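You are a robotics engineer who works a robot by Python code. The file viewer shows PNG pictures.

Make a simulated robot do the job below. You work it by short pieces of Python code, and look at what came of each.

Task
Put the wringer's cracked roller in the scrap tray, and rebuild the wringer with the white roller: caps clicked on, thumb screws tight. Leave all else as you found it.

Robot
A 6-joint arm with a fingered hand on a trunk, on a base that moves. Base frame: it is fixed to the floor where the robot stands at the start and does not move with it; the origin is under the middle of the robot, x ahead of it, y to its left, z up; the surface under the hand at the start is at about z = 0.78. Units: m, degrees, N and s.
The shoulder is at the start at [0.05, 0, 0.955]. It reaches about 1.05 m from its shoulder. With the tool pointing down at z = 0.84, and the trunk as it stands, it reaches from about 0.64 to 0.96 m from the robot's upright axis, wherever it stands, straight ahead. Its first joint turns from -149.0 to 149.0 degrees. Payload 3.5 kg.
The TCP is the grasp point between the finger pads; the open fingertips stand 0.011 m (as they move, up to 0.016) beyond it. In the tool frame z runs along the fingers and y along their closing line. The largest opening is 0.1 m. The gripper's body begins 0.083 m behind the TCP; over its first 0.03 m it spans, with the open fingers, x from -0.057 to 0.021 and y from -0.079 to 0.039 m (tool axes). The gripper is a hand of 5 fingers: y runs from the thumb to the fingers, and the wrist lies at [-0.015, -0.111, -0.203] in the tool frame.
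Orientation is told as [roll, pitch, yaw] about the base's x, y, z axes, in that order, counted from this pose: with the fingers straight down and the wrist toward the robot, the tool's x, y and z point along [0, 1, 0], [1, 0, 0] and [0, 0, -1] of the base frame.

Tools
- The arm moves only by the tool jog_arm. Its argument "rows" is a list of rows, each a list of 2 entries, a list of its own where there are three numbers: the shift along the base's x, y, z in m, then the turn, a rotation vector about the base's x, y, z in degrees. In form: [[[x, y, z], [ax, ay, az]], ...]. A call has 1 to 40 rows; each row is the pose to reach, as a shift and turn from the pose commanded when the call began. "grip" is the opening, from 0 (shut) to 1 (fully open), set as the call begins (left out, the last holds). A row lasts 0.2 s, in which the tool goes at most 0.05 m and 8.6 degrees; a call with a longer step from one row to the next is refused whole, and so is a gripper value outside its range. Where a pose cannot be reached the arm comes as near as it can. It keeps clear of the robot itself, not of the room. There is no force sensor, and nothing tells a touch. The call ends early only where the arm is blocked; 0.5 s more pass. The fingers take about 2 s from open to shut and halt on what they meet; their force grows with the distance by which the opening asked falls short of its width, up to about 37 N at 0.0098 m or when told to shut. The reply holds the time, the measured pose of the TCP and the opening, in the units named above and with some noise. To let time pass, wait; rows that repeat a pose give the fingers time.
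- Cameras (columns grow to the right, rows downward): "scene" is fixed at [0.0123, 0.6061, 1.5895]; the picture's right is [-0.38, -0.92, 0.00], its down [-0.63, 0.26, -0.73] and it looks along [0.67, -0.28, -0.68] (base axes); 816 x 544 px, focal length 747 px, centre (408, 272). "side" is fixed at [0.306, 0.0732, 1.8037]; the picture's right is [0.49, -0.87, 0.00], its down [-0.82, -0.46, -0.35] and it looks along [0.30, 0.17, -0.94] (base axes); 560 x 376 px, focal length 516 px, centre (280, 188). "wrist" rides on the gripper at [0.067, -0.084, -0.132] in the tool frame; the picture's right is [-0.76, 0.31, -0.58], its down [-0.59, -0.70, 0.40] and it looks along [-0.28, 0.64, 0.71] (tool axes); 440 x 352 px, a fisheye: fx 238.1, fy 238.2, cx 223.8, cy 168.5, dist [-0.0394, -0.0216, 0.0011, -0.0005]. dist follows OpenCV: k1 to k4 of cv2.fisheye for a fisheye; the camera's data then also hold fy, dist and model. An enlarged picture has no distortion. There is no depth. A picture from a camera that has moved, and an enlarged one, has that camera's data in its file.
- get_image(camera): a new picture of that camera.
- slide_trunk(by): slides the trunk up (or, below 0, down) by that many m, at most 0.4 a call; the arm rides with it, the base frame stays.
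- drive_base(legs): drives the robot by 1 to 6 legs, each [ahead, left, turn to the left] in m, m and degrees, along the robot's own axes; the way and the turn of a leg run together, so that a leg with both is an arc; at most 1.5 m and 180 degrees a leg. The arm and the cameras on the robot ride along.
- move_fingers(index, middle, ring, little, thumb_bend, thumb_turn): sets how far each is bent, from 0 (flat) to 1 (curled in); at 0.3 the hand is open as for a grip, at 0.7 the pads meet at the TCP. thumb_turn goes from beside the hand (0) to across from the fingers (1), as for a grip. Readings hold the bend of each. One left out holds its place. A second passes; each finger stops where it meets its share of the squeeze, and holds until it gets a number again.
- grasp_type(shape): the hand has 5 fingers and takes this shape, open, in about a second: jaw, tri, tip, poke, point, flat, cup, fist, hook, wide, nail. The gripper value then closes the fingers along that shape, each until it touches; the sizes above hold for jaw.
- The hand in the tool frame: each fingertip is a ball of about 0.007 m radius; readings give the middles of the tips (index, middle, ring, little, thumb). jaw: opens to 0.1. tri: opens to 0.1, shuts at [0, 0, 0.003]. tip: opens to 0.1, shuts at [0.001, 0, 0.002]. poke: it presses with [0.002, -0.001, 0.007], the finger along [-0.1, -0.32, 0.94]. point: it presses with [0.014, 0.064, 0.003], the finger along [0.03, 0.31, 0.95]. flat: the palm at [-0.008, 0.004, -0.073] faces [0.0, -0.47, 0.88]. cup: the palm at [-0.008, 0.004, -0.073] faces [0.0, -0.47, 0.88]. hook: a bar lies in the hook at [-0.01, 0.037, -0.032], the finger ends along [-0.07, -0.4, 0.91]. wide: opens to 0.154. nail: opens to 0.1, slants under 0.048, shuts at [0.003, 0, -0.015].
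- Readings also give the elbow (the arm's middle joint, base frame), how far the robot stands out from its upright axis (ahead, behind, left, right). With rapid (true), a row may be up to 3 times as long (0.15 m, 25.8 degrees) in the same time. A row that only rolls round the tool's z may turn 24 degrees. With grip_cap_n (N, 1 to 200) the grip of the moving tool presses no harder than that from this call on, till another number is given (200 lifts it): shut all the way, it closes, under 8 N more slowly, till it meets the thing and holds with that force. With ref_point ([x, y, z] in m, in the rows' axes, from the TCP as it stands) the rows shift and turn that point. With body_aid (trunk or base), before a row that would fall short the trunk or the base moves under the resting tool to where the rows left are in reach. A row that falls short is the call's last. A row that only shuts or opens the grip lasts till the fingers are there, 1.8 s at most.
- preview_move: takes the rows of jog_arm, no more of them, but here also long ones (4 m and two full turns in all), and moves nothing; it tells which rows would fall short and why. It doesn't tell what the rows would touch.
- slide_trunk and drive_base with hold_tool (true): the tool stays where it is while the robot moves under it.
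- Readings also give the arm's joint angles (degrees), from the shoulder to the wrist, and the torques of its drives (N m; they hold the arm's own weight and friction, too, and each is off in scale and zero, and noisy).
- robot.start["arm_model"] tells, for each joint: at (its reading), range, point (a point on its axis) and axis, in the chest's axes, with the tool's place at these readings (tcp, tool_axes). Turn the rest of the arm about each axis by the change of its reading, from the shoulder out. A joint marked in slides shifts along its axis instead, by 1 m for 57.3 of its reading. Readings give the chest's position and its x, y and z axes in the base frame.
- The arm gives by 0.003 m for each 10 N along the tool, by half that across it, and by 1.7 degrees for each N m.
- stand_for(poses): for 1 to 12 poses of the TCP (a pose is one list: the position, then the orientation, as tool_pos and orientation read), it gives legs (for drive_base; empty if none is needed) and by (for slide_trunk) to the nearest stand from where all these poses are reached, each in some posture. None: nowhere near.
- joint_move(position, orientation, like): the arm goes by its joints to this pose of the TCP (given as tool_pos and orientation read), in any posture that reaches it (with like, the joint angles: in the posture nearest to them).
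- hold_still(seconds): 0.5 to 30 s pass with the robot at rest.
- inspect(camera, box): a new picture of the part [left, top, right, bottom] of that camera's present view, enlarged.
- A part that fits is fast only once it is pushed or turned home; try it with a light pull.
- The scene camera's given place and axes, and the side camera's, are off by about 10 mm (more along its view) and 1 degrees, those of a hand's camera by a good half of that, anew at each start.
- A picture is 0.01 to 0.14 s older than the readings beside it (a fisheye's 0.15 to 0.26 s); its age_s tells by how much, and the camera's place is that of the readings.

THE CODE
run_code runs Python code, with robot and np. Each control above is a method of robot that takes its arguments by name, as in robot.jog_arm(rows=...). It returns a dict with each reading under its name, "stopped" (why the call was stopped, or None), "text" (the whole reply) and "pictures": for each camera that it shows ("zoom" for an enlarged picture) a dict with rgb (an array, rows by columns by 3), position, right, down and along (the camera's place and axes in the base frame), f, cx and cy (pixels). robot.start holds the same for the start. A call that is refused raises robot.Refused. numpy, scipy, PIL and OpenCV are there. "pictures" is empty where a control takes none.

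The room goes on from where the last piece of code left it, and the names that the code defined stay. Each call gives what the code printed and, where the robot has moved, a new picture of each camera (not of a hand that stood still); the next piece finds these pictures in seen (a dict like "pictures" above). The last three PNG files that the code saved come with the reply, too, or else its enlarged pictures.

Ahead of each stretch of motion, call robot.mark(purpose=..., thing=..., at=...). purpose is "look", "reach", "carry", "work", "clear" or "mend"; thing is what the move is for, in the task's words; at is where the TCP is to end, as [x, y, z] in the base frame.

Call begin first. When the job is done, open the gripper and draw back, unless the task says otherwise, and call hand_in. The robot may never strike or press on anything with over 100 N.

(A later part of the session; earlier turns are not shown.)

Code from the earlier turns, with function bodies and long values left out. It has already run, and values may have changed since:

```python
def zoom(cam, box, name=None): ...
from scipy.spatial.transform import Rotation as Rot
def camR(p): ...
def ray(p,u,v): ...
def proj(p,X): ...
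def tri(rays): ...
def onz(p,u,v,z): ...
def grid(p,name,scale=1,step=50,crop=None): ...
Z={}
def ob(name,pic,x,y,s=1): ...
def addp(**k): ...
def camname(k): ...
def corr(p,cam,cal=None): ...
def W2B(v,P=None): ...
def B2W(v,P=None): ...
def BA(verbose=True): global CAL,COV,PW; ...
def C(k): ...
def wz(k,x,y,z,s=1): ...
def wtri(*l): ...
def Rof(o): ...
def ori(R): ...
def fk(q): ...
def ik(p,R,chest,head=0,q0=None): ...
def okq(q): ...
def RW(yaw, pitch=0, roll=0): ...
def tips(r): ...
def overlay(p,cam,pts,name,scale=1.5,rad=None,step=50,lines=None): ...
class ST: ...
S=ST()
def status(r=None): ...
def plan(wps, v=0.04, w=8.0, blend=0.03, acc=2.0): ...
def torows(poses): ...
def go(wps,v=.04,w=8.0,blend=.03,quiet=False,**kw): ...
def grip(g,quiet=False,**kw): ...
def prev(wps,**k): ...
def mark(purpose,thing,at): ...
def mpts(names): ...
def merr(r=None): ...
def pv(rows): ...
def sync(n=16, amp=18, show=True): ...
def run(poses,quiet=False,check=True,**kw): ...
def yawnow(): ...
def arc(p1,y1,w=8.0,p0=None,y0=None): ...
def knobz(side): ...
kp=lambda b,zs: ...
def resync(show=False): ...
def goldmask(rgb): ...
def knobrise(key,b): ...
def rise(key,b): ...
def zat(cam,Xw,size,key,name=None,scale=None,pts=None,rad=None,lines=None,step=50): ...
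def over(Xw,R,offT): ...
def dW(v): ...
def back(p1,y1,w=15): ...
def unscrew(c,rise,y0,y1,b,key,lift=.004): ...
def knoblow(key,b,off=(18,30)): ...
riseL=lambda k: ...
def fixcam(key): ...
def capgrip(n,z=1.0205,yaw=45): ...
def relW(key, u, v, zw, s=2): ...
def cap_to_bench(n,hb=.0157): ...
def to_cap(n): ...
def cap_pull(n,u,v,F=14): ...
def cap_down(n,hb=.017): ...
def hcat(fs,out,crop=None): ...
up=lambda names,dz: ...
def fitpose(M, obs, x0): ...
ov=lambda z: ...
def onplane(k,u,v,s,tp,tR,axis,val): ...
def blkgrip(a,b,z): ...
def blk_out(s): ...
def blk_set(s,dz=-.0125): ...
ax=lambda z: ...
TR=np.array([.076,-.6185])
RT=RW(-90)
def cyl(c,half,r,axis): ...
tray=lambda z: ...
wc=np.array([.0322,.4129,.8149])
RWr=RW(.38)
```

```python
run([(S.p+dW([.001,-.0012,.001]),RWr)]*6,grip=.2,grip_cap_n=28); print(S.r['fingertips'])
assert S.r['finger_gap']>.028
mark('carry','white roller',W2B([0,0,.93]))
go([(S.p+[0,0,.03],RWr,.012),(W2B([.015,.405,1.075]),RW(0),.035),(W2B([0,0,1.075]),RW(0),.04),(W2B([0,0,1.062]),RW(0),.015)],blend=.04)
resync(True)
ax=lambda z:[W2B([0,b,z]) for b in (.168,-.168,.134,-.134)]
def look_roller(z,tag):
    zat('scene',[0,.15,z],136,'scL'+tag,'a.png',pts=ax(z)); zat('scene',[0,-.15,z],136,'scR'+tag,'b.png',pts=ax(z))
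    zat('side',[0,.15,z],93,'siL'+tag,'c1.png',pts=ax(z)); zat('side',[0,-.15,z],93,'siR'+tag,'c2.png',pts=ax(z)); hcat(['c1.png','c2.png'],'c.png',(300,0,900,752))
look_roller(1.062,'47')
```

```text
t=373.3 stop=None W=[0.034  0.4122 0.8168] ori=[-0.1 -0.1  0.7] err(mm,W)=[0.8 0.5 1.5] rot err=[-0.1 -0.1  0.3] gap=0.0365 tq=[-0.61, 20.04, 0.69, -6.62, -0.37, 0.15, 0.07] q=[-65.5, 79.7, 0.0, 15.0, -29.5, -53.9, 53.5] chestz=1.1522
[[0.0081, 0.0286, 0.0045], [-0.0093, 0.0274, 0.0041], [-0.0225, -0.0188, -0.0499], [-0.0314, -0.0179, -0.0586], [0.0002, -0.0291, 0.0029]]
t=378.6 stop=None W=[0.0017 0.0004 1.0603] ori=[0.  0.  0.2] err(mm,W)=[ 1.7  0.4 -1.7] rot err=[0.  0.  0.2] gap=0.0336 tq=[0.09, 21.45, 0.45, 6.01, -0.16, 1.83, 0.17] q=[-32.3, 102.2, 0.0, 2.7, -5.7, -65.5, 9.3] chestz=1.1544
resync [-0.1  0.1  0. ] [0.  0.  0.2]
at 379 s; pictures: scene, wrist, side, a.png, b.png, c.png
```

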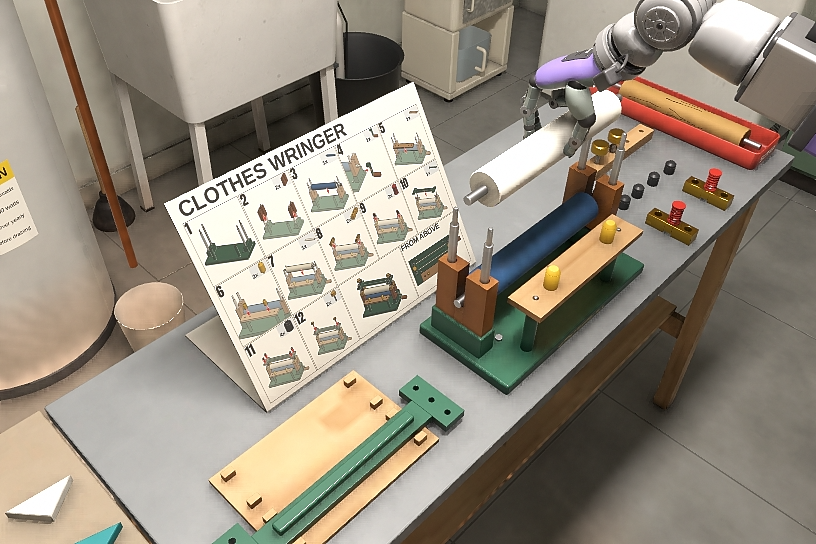

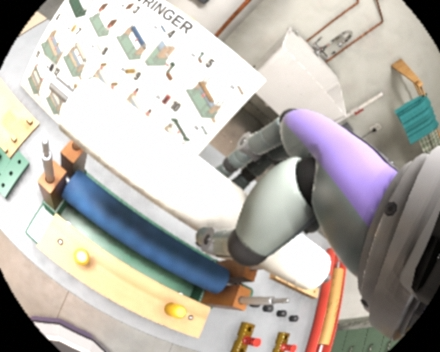

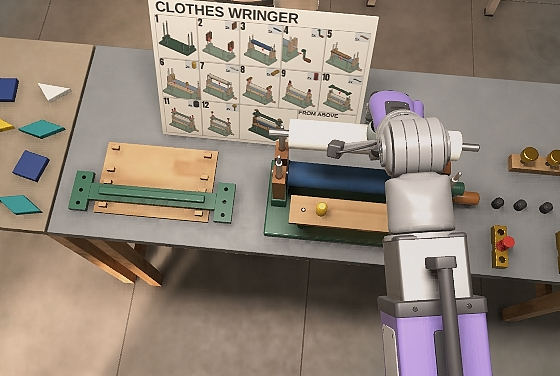

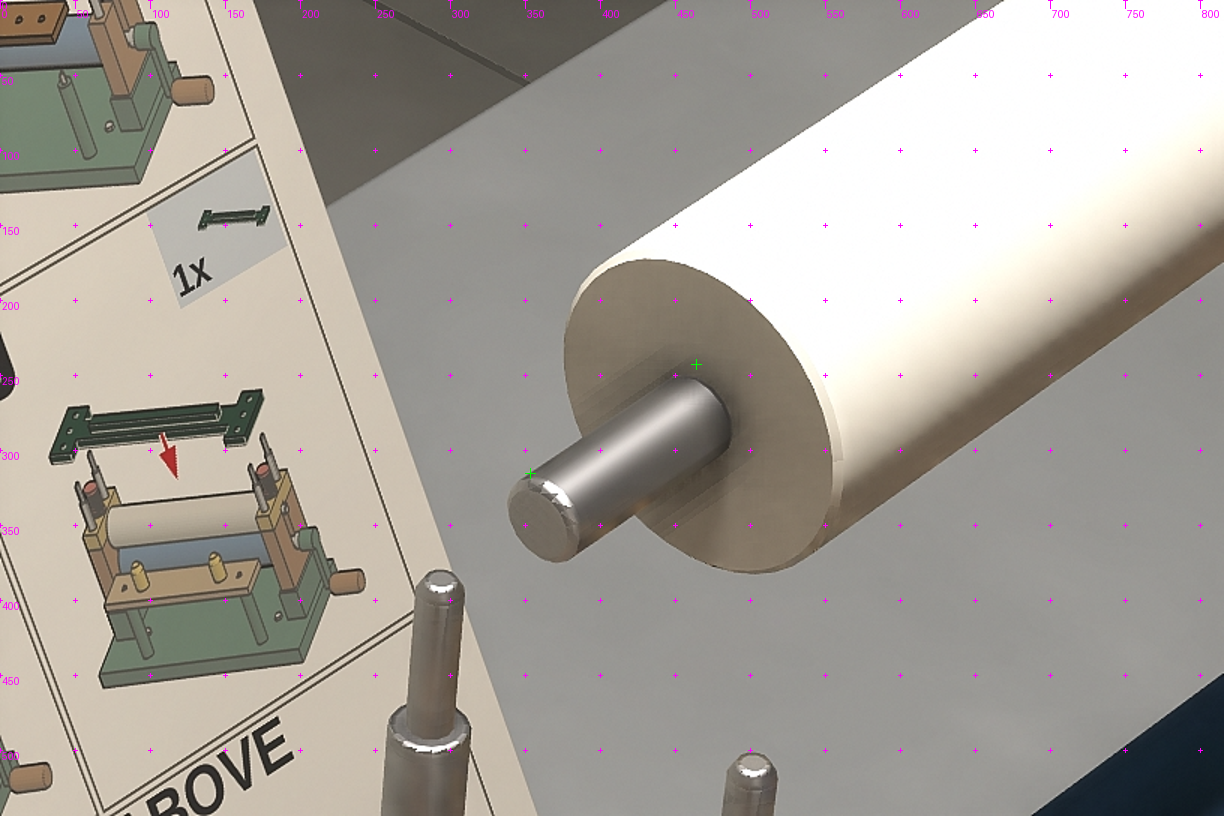

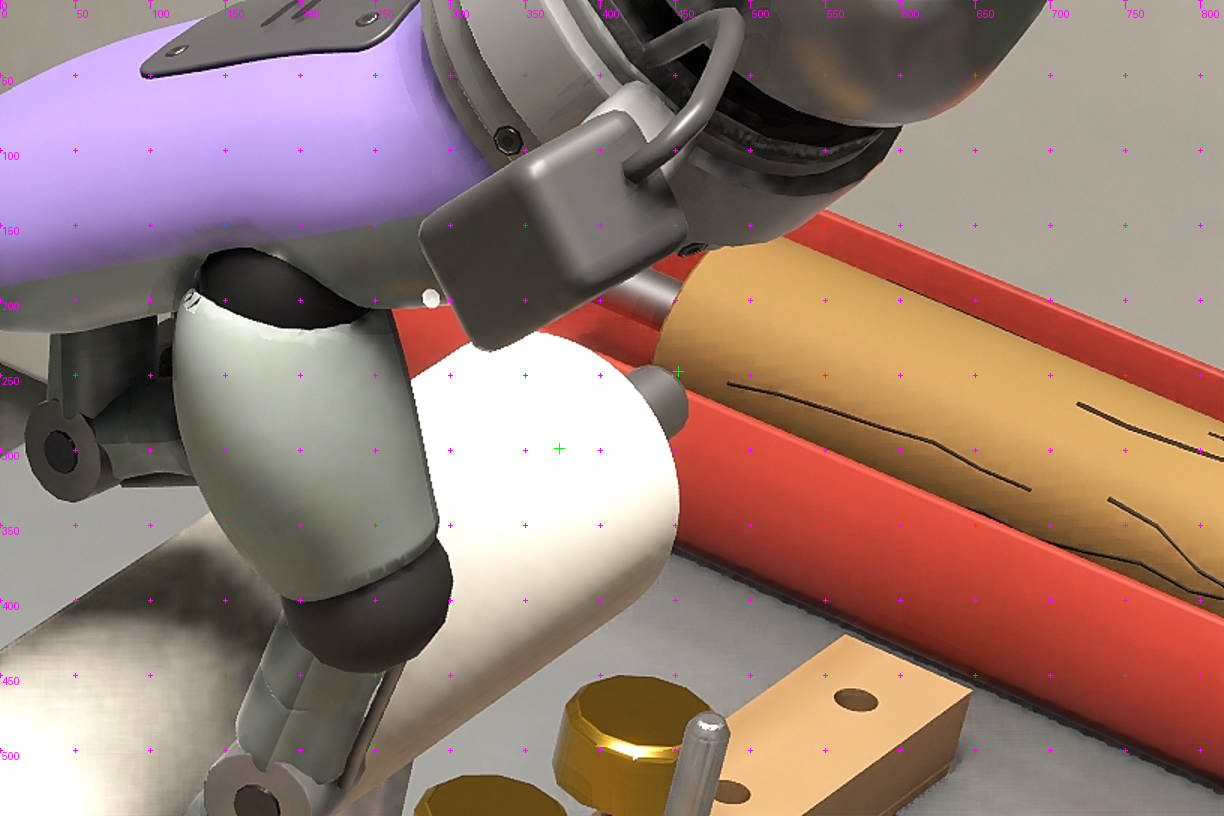

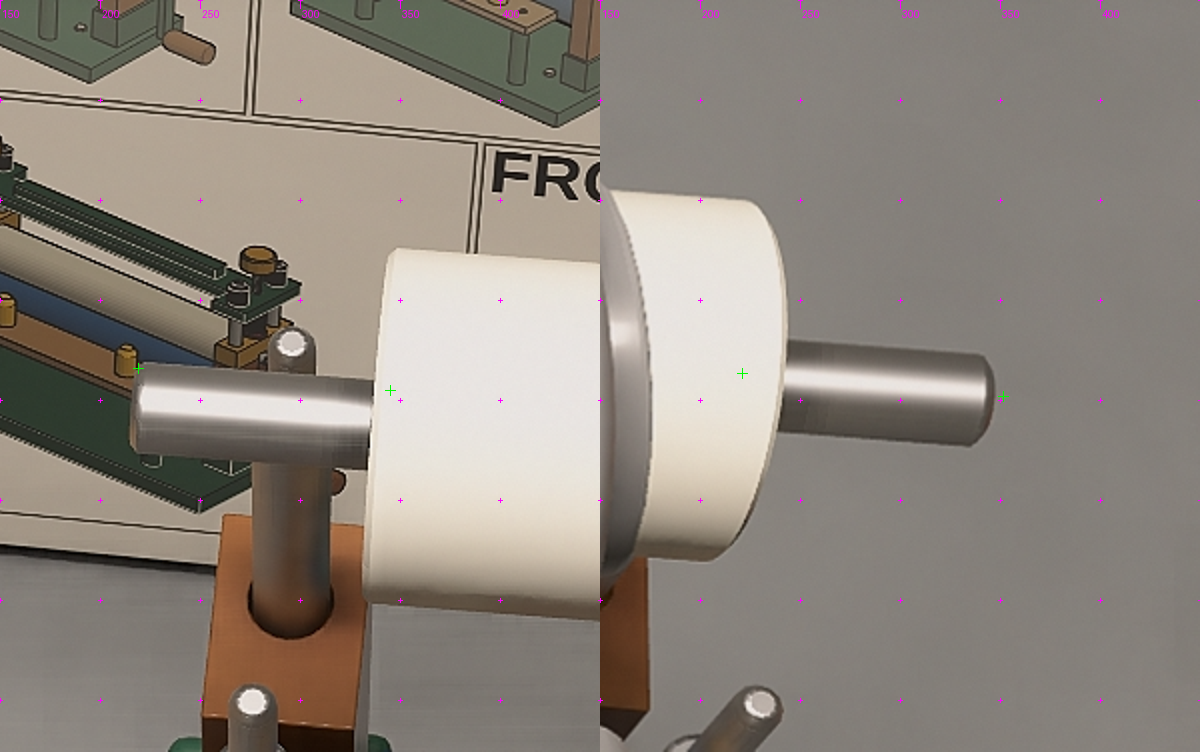

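```python
ROL={'eL':[0,.1676,0],'eR':[0,-.1676,0],'fL':[0,.134,0],'cR':[0,-.166,0]}
x=fitpose(ROL,[('eL','scL47',541,522,1.5),('eL','siL47',435,408,2),('fL','scL47',698,416,1.5),('cR','scR47',655,402,1.5),('cR','siR47',678,399,2)],[0,0,1.06])
print(wtri(('scL47',541,522,1.5),('siL47',435,408,2)),wtri(('scR47',655,402,1.5),('siR47',678,399,2)))
def correct(x,target):
    # the commanded pose that brings a held part from pose x (W) to the target centre, square with the wringer
    Rz=Rot.from_euler('z',PW['psi'],degrees=True).as_matrix()
    D=Rz@Rot.from_rotvec(-x[3:],degrees=True).as_matrix()@Rz.T
    return W2B(target)+D@(S.p-W2B(x[:3])), D@S.R
```

```text
pose [-0.0002  0.0002  1.0559] [-0.4  -0.01  0.63] rms px 1.56
(array([-0.0028,  0.1683,  1.0557]), array([0., 0.])) (array([ 0.0022, -0.1669,  1.0561]), array([0., 0.]))
at 379 s; pictures: none, as the robot has not moved
```

```python
x=np.array([-.0003,.0002,1.056,0,0,.85])
p1,R1=correct(x,[0,0,1.03]); p2,_=correct(x,[0,0,.944])
go([(p1,R1,.012),(p2+[0,0,.015],R1,.02),(p2,R1,.006)])
look_roller(.944,'48')
```

```text
t=380.8 stop=None W=[ 0.0008 -0.0008  0.9515] ori=[-0.1  0.  -0.4] err(mm,W)=[ 0.5 -0.6  1.5] rot err=[-0.1 -0.   0.2] gap=0.0336 tq=[-0.07, 21.58, 0.6, -0.72, -0.09, 1.72, 0.21] q=[-32.3, 90.2, 0.0, 2.0, -6.9, -53.7, 11.5] chestz=1.1544
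at 381 s; pictures: scene, wrist, side, a.png, b.png, c.png
```

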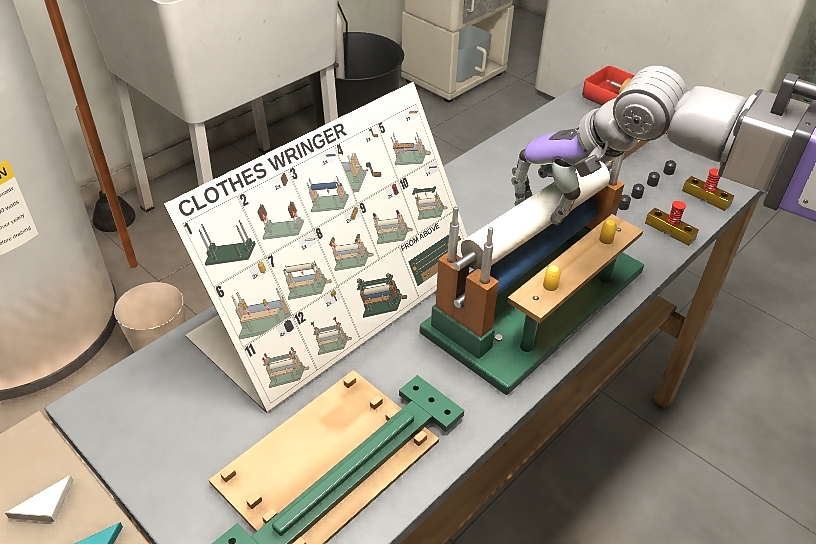

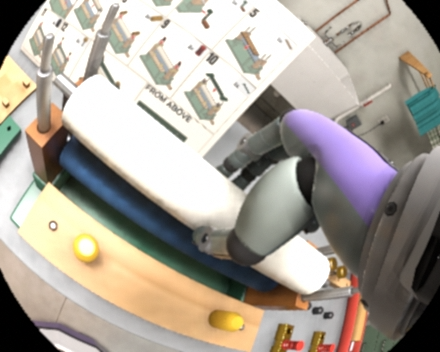

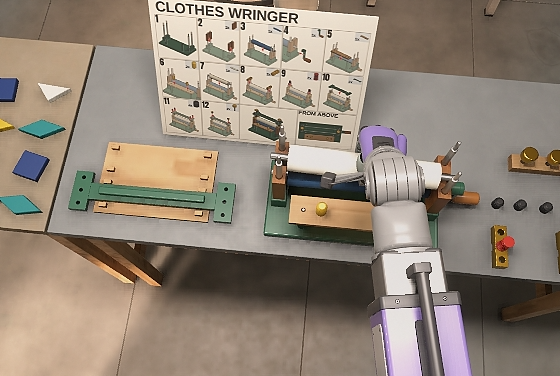

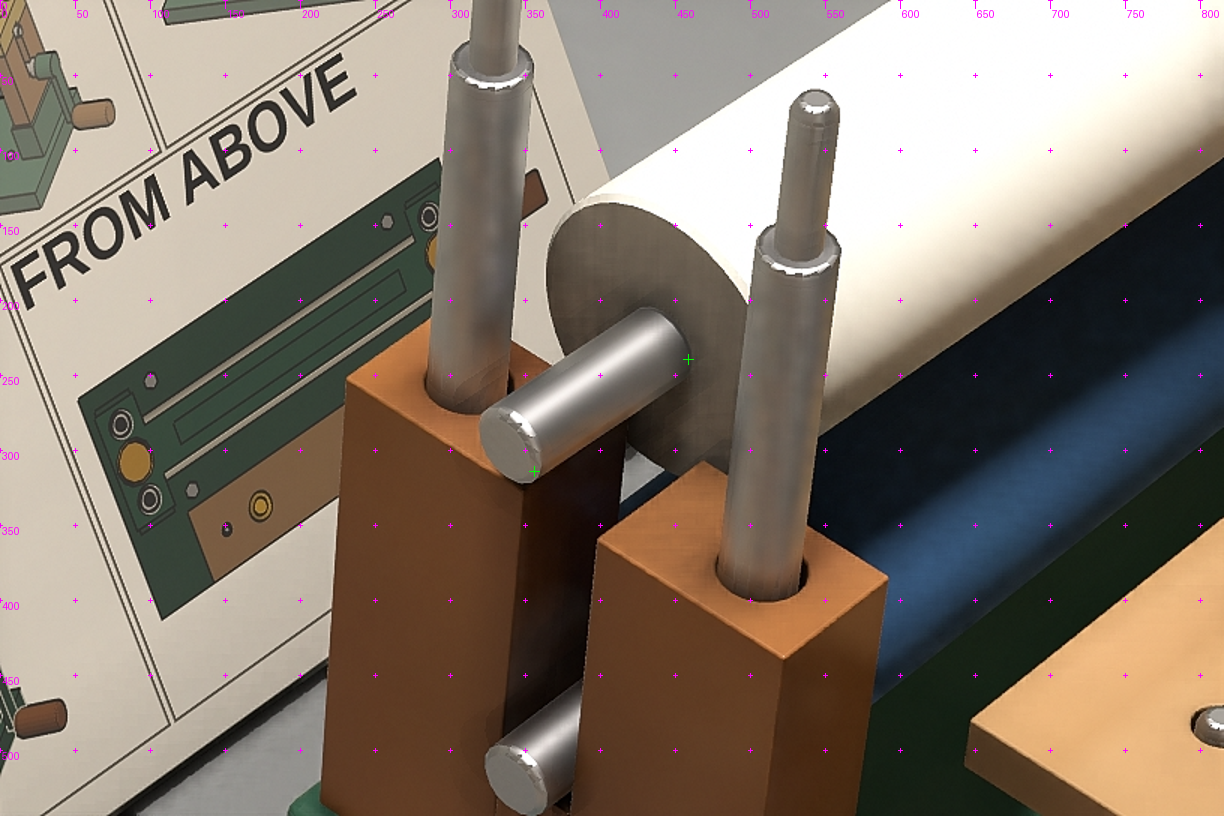

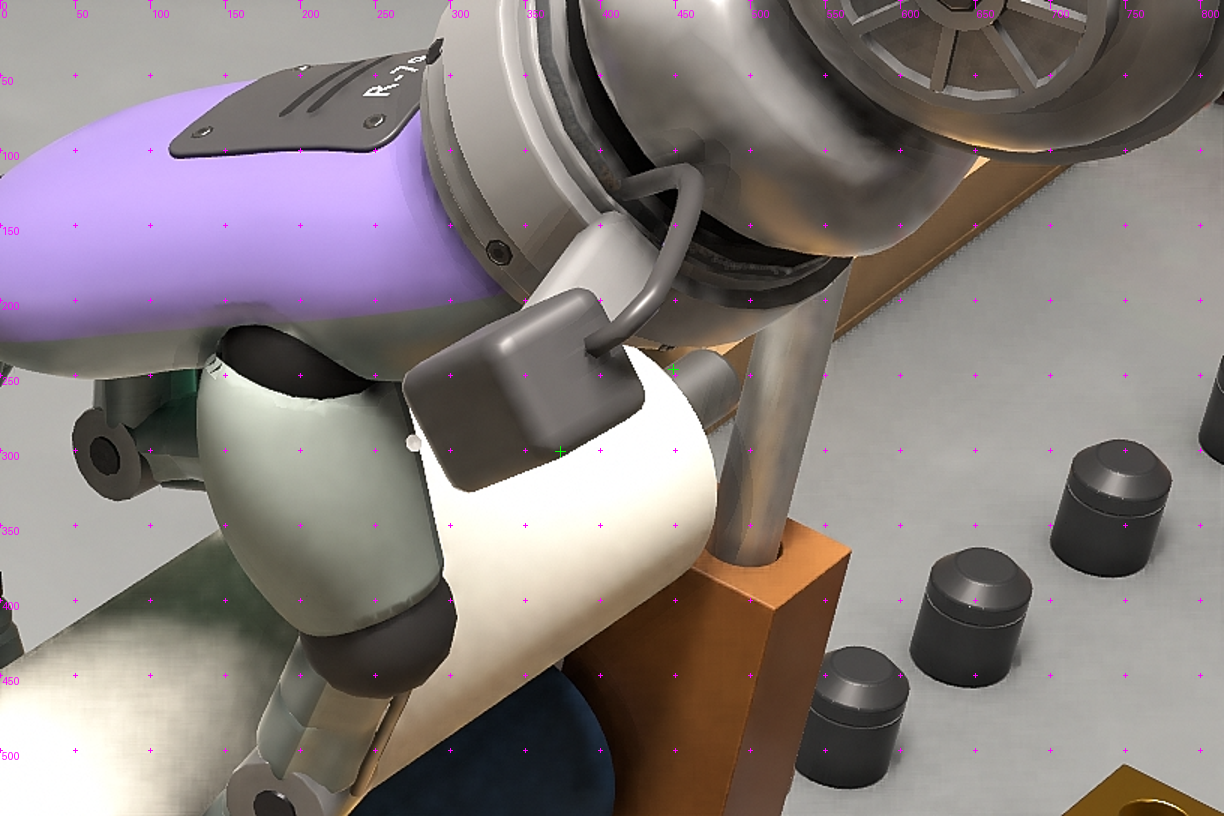

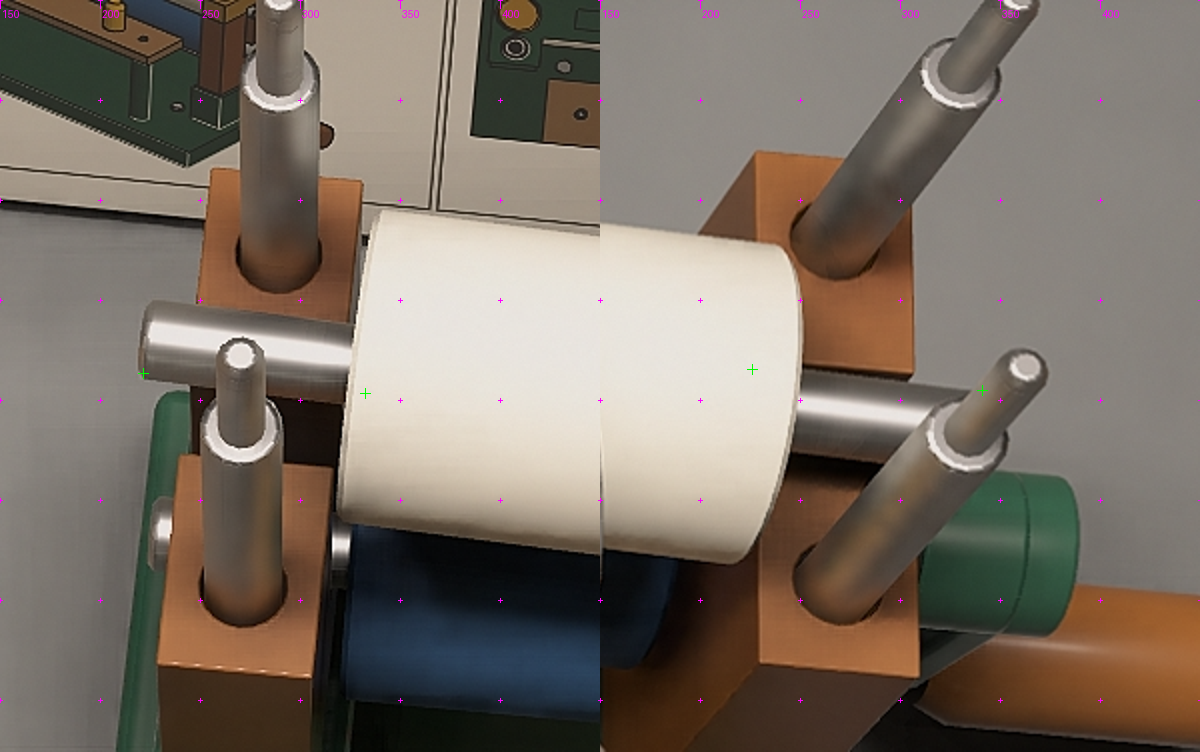

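```python
import inspect as _i
status()
```

```text
t=380.8 stop=None W=[ 0.0008 -0.0008  0.9515] ori=[-0.1  0.  -0.4] err(mm,W)=[ 0.5 -0.6  1.5] rot err=[-0.1 -0.   0.2] gap=0.0336 tq=[-0.07, 21.58, 0.6, -0.72, -0.09, 1.72, 0.21] q=[-32.3, 90.2, 0.0, 2.0, -6.9, -53.7, 11.5] chestz=1.1544
at 381 s; pictures: none, as the robot has not moved
```

```python
print(B2W(S.p), Rot.from_matrix(S.R@RW(0).T).as_rotvec(degrees=True))
look_roller(.945,'50')
```

```text
[ 0.0002 -0.0001  0.95  ] [ 0.      0.     -0.6201]
at 381 s; pictures: a.png, b.png, c.png
```

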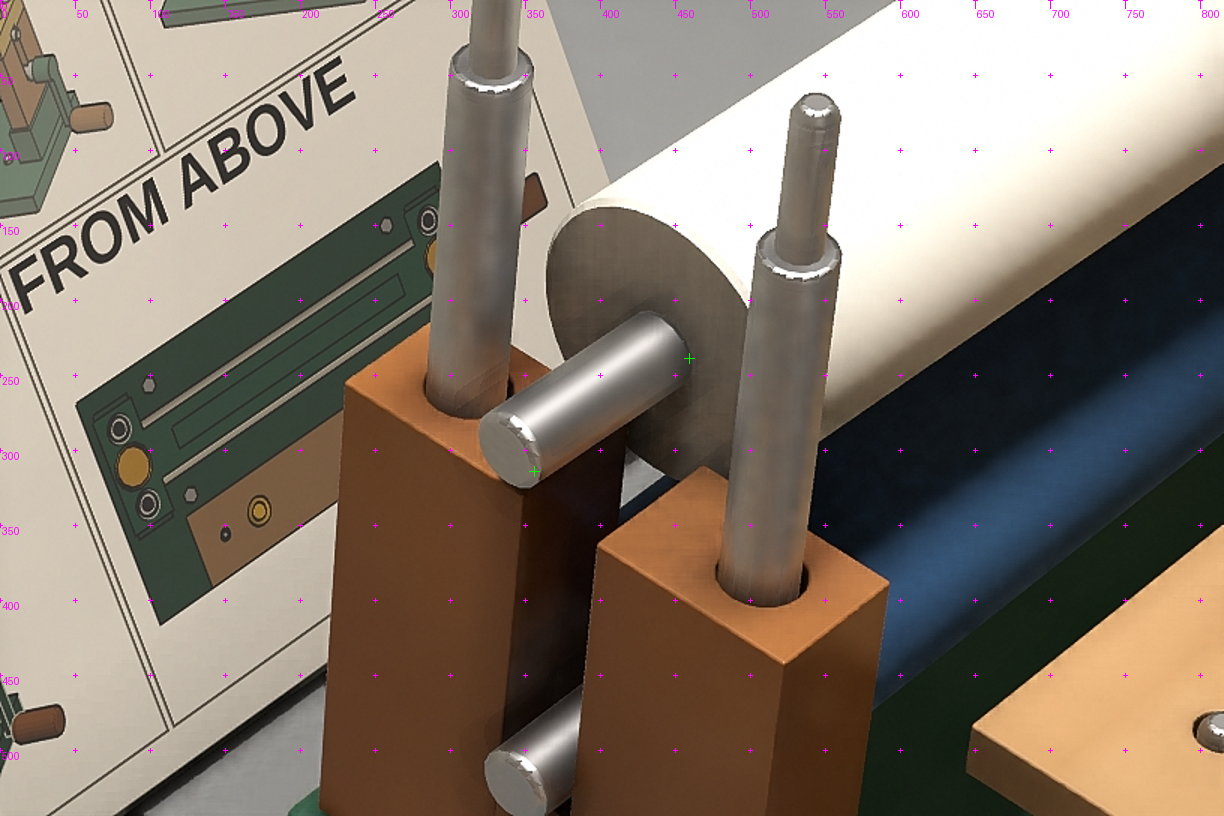

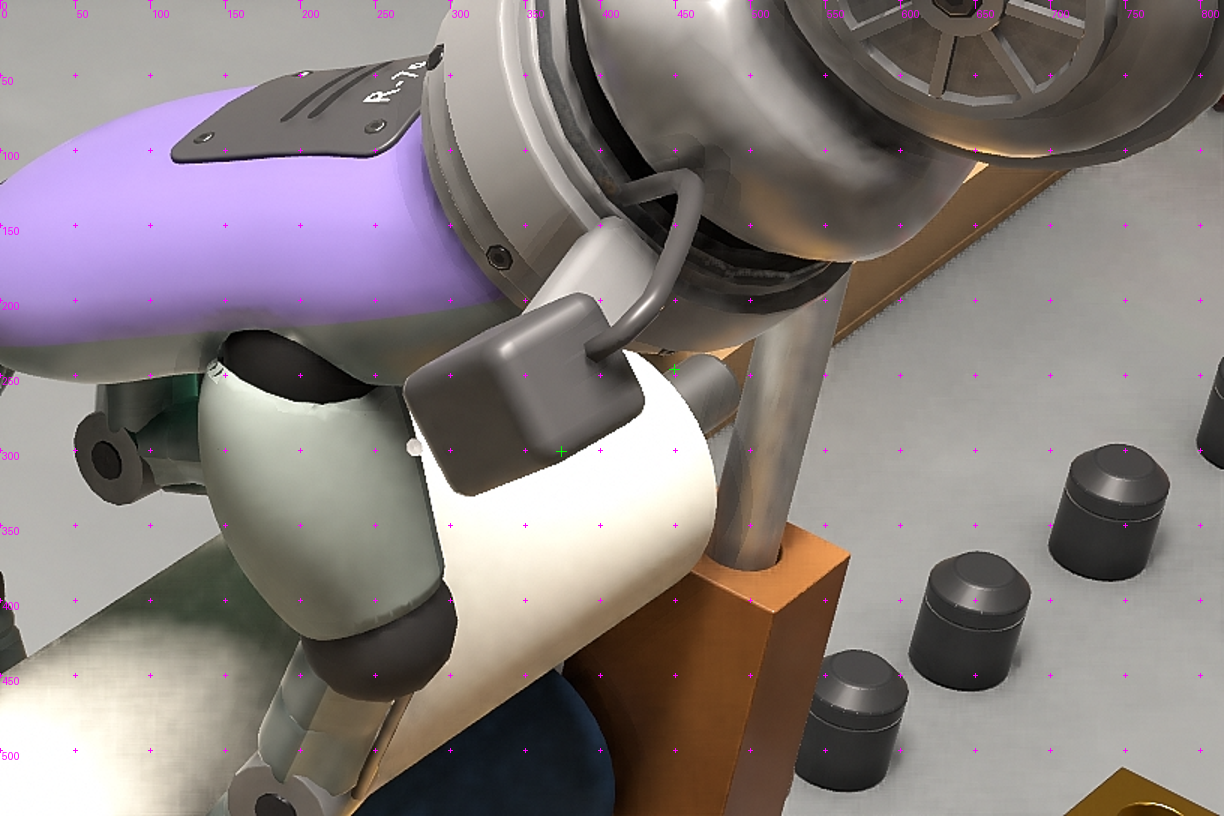

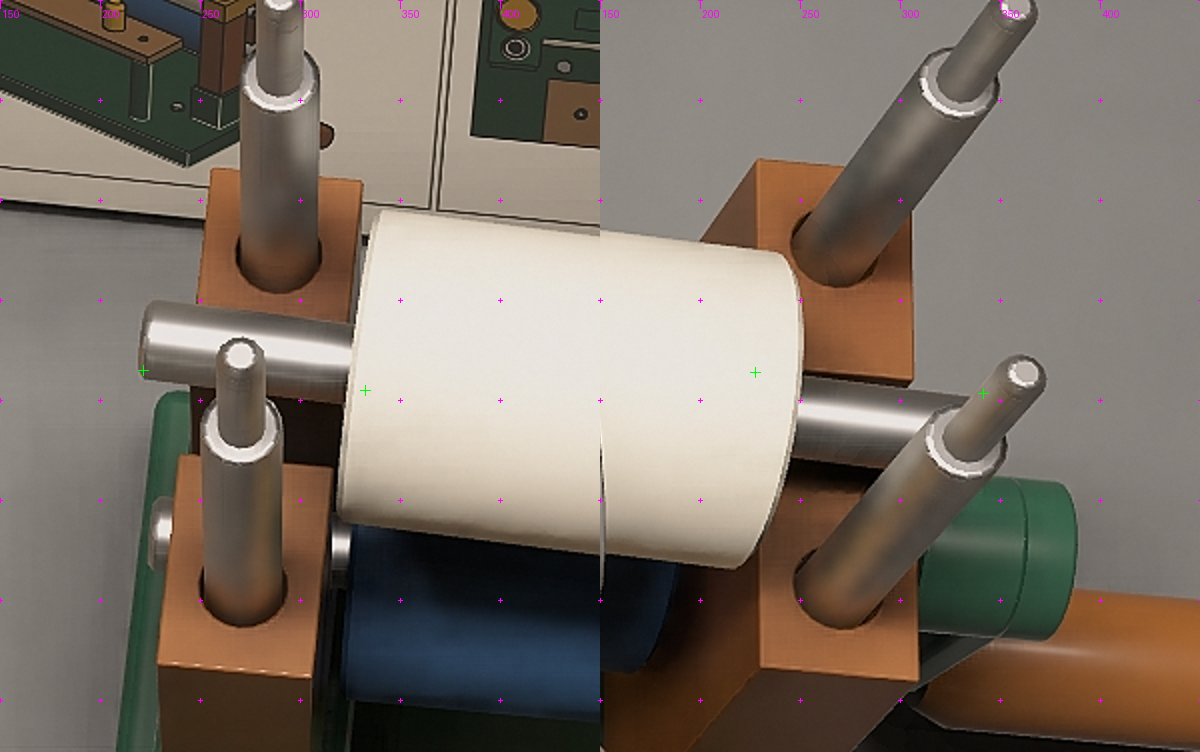

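```python
print(wtri(('scL50',507,452,1.5),('siL50',442,339,2)))
for z in (.941,.943,.945,.947):
    print(z,'side R axle',wz('siR50',550,421,z,2),'scene R end',wz('scR50',708,384,z,1.5),'side L',wz('siL50',442,339,z,2), wz('siL50',640,363,z,2))
```

```text
(array([0.0047, 0.1687, 0.9461]), array([0., 0.]))
0.941 side R axle [-0.0047 -0.1492  0.941 ] scene R end [-0.0038 -0.1738  0.941 ] side L [0.0069 0.169  0.941 ] [0.0059 0.1384 0.941 ]
0.943 side R axle [-0.0056 -0.1486  0.943 ] scene R end [-0.0051 -0.1711  0.943 ] side L [0.006  0.1689 0.943 ] [0.0051 0.1383 0.943 ]
0.945 side R axle [-0.0064 -0.148   0.945 ] scene R end [-0.0064 -0.1683  0.945 ] side L [0.0052 0.1687 0.945 ] [0.0042 0.1383 0.945 ]
0.947 side R axle [-0.0073 -0.1474  0.947 ] scene R end [-0.0077 -0.1655  0.947 ] side L [0.0043 0.1686 0.947 ] [0.0033 0.1382 0.947 ]
at 381 s; pictures: none, as the robot has not moved
```

```python
x=np.array([-0.0009,0.0003,0.9456,0,0,-1.9])
p,R=correct(x,[0.0002,0,0.9415])
mark('carry','white roller',W2B([0,0,.934]))
go([(p,R)],v=.003,w=.8)
look_roller(.9415,'51')
```

```text
t=382.1 stop=None W=[ 0.0027 -0.0006  0.947 ] ori=[-0.1  0.3  1. ] err(mm,W)=[ 1.3 -0.2  1.1] rot err=[-0.2  0.2 -0.2] gap=0.0333 tq=[0.05, 21.28, -0.14, -0.33, -0.03, 1.74, 0.09] q=[-32.1, 89.7, 0.0, 2.1, -5.9, -53.2, 9.7] chestz=1.1544
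at 382 s; pictures: scene, wrist, side, a.png, b.png, c.png
```

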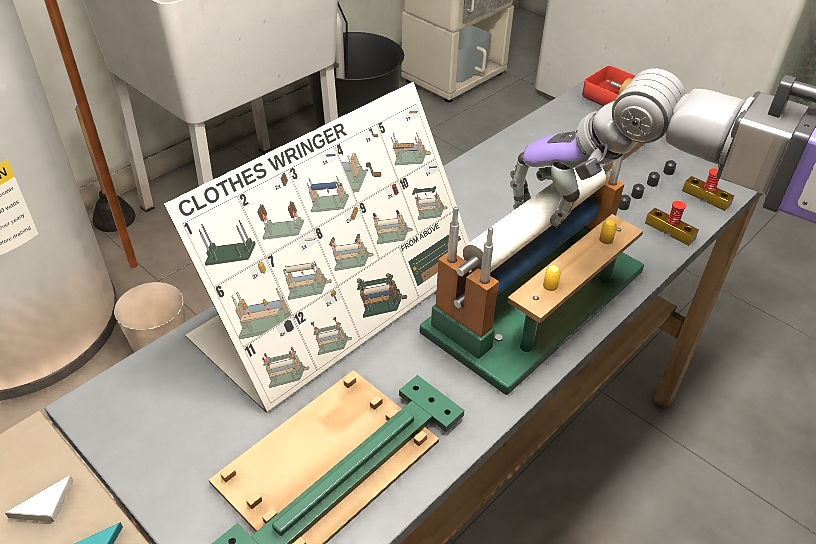

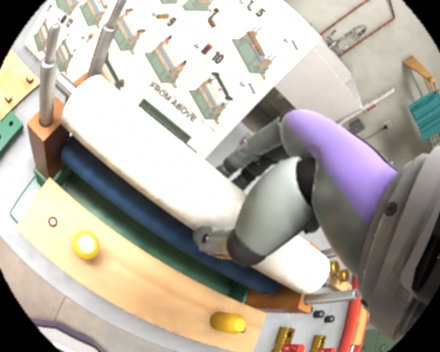

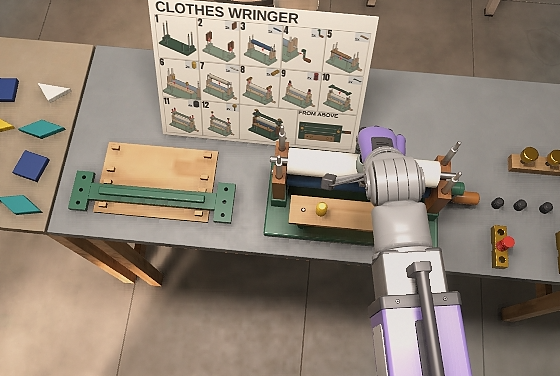

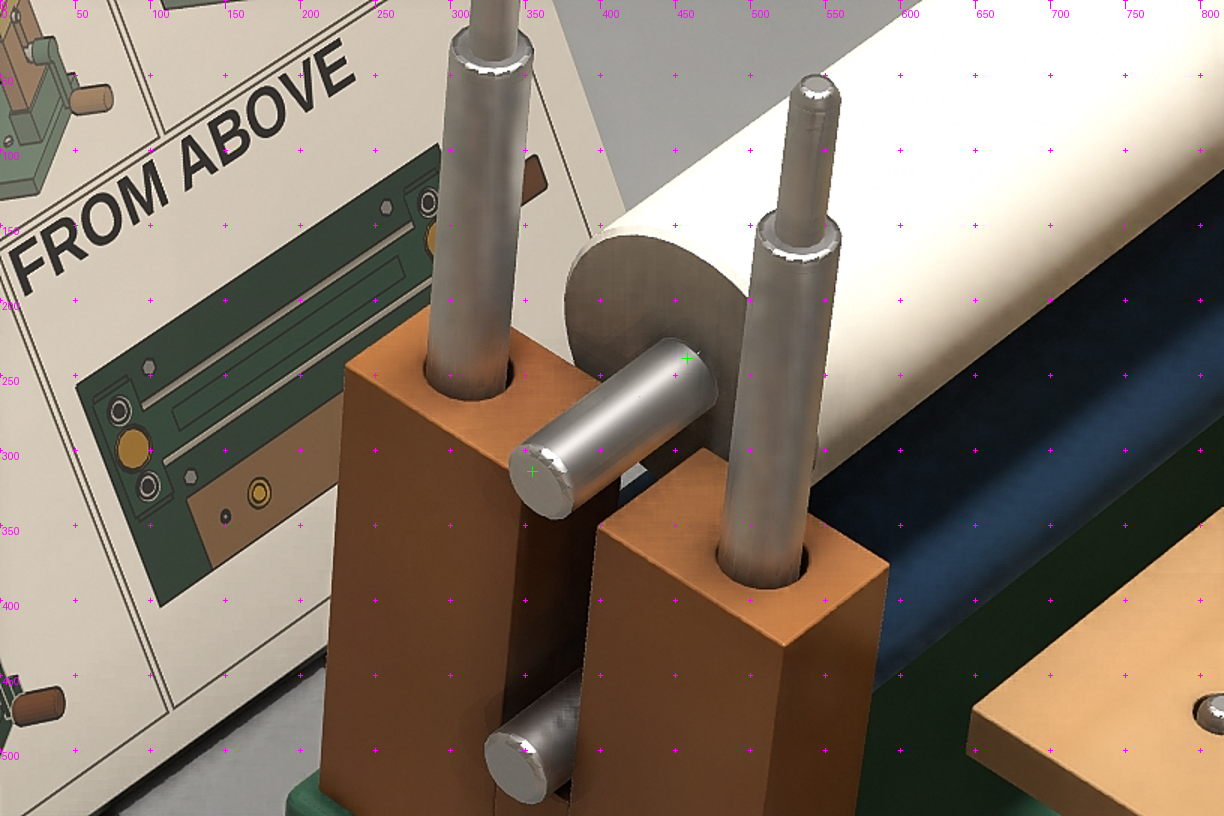

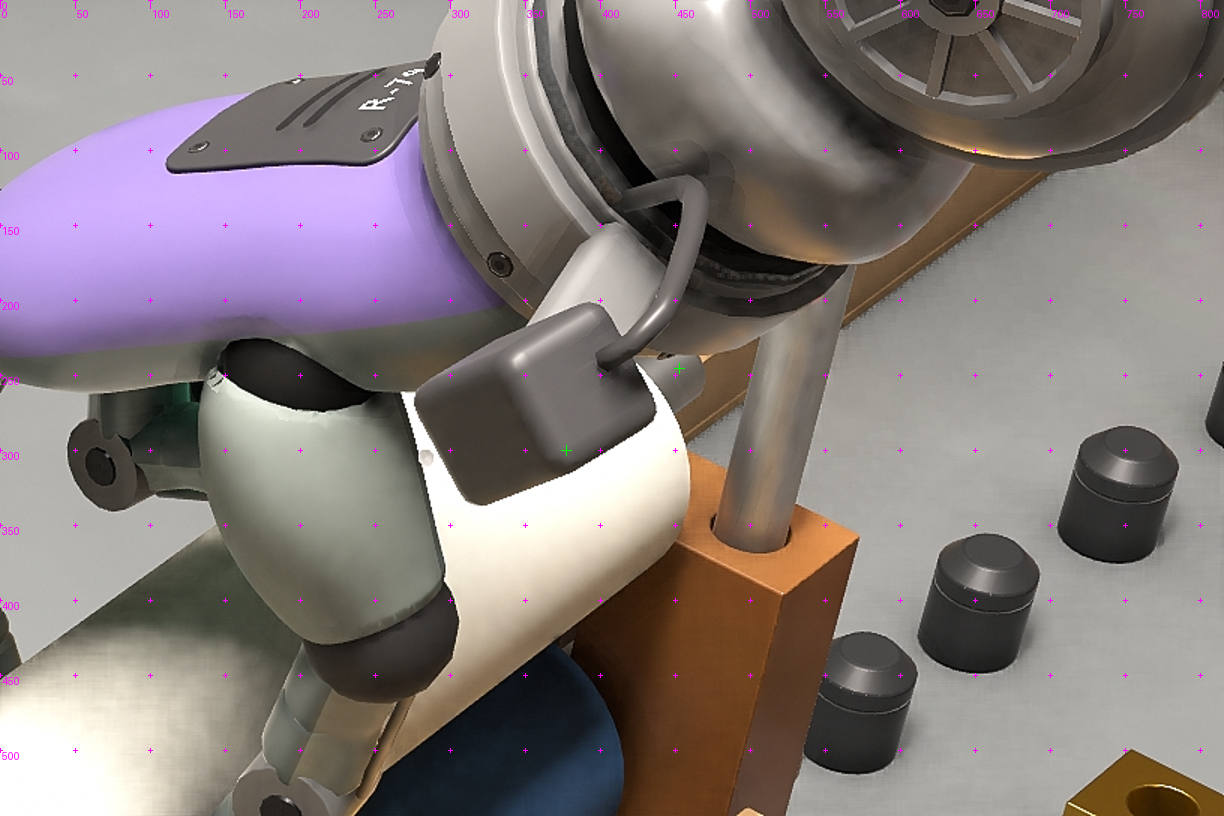

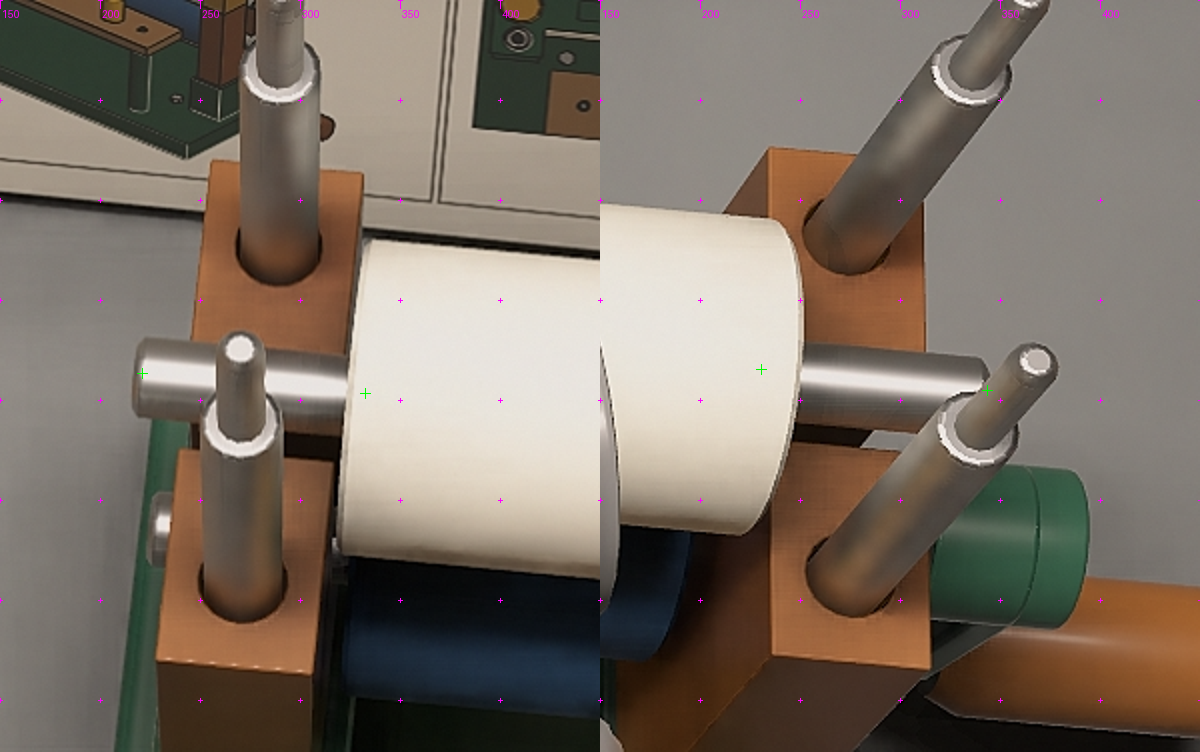

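```python
print(wtri(('scL51',538,484,1.5),('siL51',435,377,2)))
for z in (.939,.941,.943):
    print(z,'side R axle',wz('siR51',550,383,z,2),wz('siR51',684,394,z,2),'scene R end',wz('scR51',678,382,z,1.5),'side L', wz('siL51',630,392,z,2))
# slot edges
print('L slot', wz('siL51',493,345,.9314,2), wz('siL51',620,461,.9314,2), wz('scL51',598,526,.9314,1.5),wz('scL51',703,449,.9314,1.5))
print('R slot', wz('siR51',520,444,.9314,2))
```

```text
(array([-0.0012,  0.169 ,  0.941 ]), array([0.7, 0.7]))
0.939 side R axle [ 0.0002 -0.1481  0.939 ] [ 0.0004 -0.1682  0.939 ] scene R end [-0.0004 -0.1677  0.939 ] side L [0.0008 0.1395 0.939 ]
0.941 side R axle [-0.0006 -0.1475  0.941 ] [-0.0004 -0.1676  0.941 ] scene R end [-0.0017 -0.165   0.941 ] side L [-0.      0.1395  0.941 ]
0.943 side R axle [-0.0015 -0.1469  0.943 ] [-0.0013 -0.1669  0.943 ] scene R end [-0.003  -0.1623  0.943 ] side L [-0.0009  0.1394  0.943 ]
L slot [0.0098 0.1615 0.9314] [-0.0074  0.1402  0.9314] [-0.0075  0.1614  0.9314] [-0.0076  0.1382  0.9314]
R slot [-0.007  -0.1457  0.9314]
at 382 s; pictures: none, as the robot has not moved
```

```python
p0=S.p.copy()
go([(p0+dW([.0008,-.0003,-.003]),S.R,.003),(p0+dW([.0008,-.0003,-.0125]),S.R,.004)],blend=.001)
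look_roller(.929,'52')
```

```text
t=383.3 stop=None W=[0.0022 0.0003 0.9349] ori=[ 0.1 -0.2  1.3] err(mm,W)=[0.1 1.  1.5] rot err=[ 0.2 -0.1  0.1] gap=0.0333 tq=[-0.76, 21.03, -0.17, -0.57, 0.0, 2.0, 0.04] q=[-32.0, 88.3, 0.0, 2.1, -5.5, -51.4, 9.4] chestz=1.1544
at 383 s; pictures: scene, wrist, side, a.png, b.png, c.png
```

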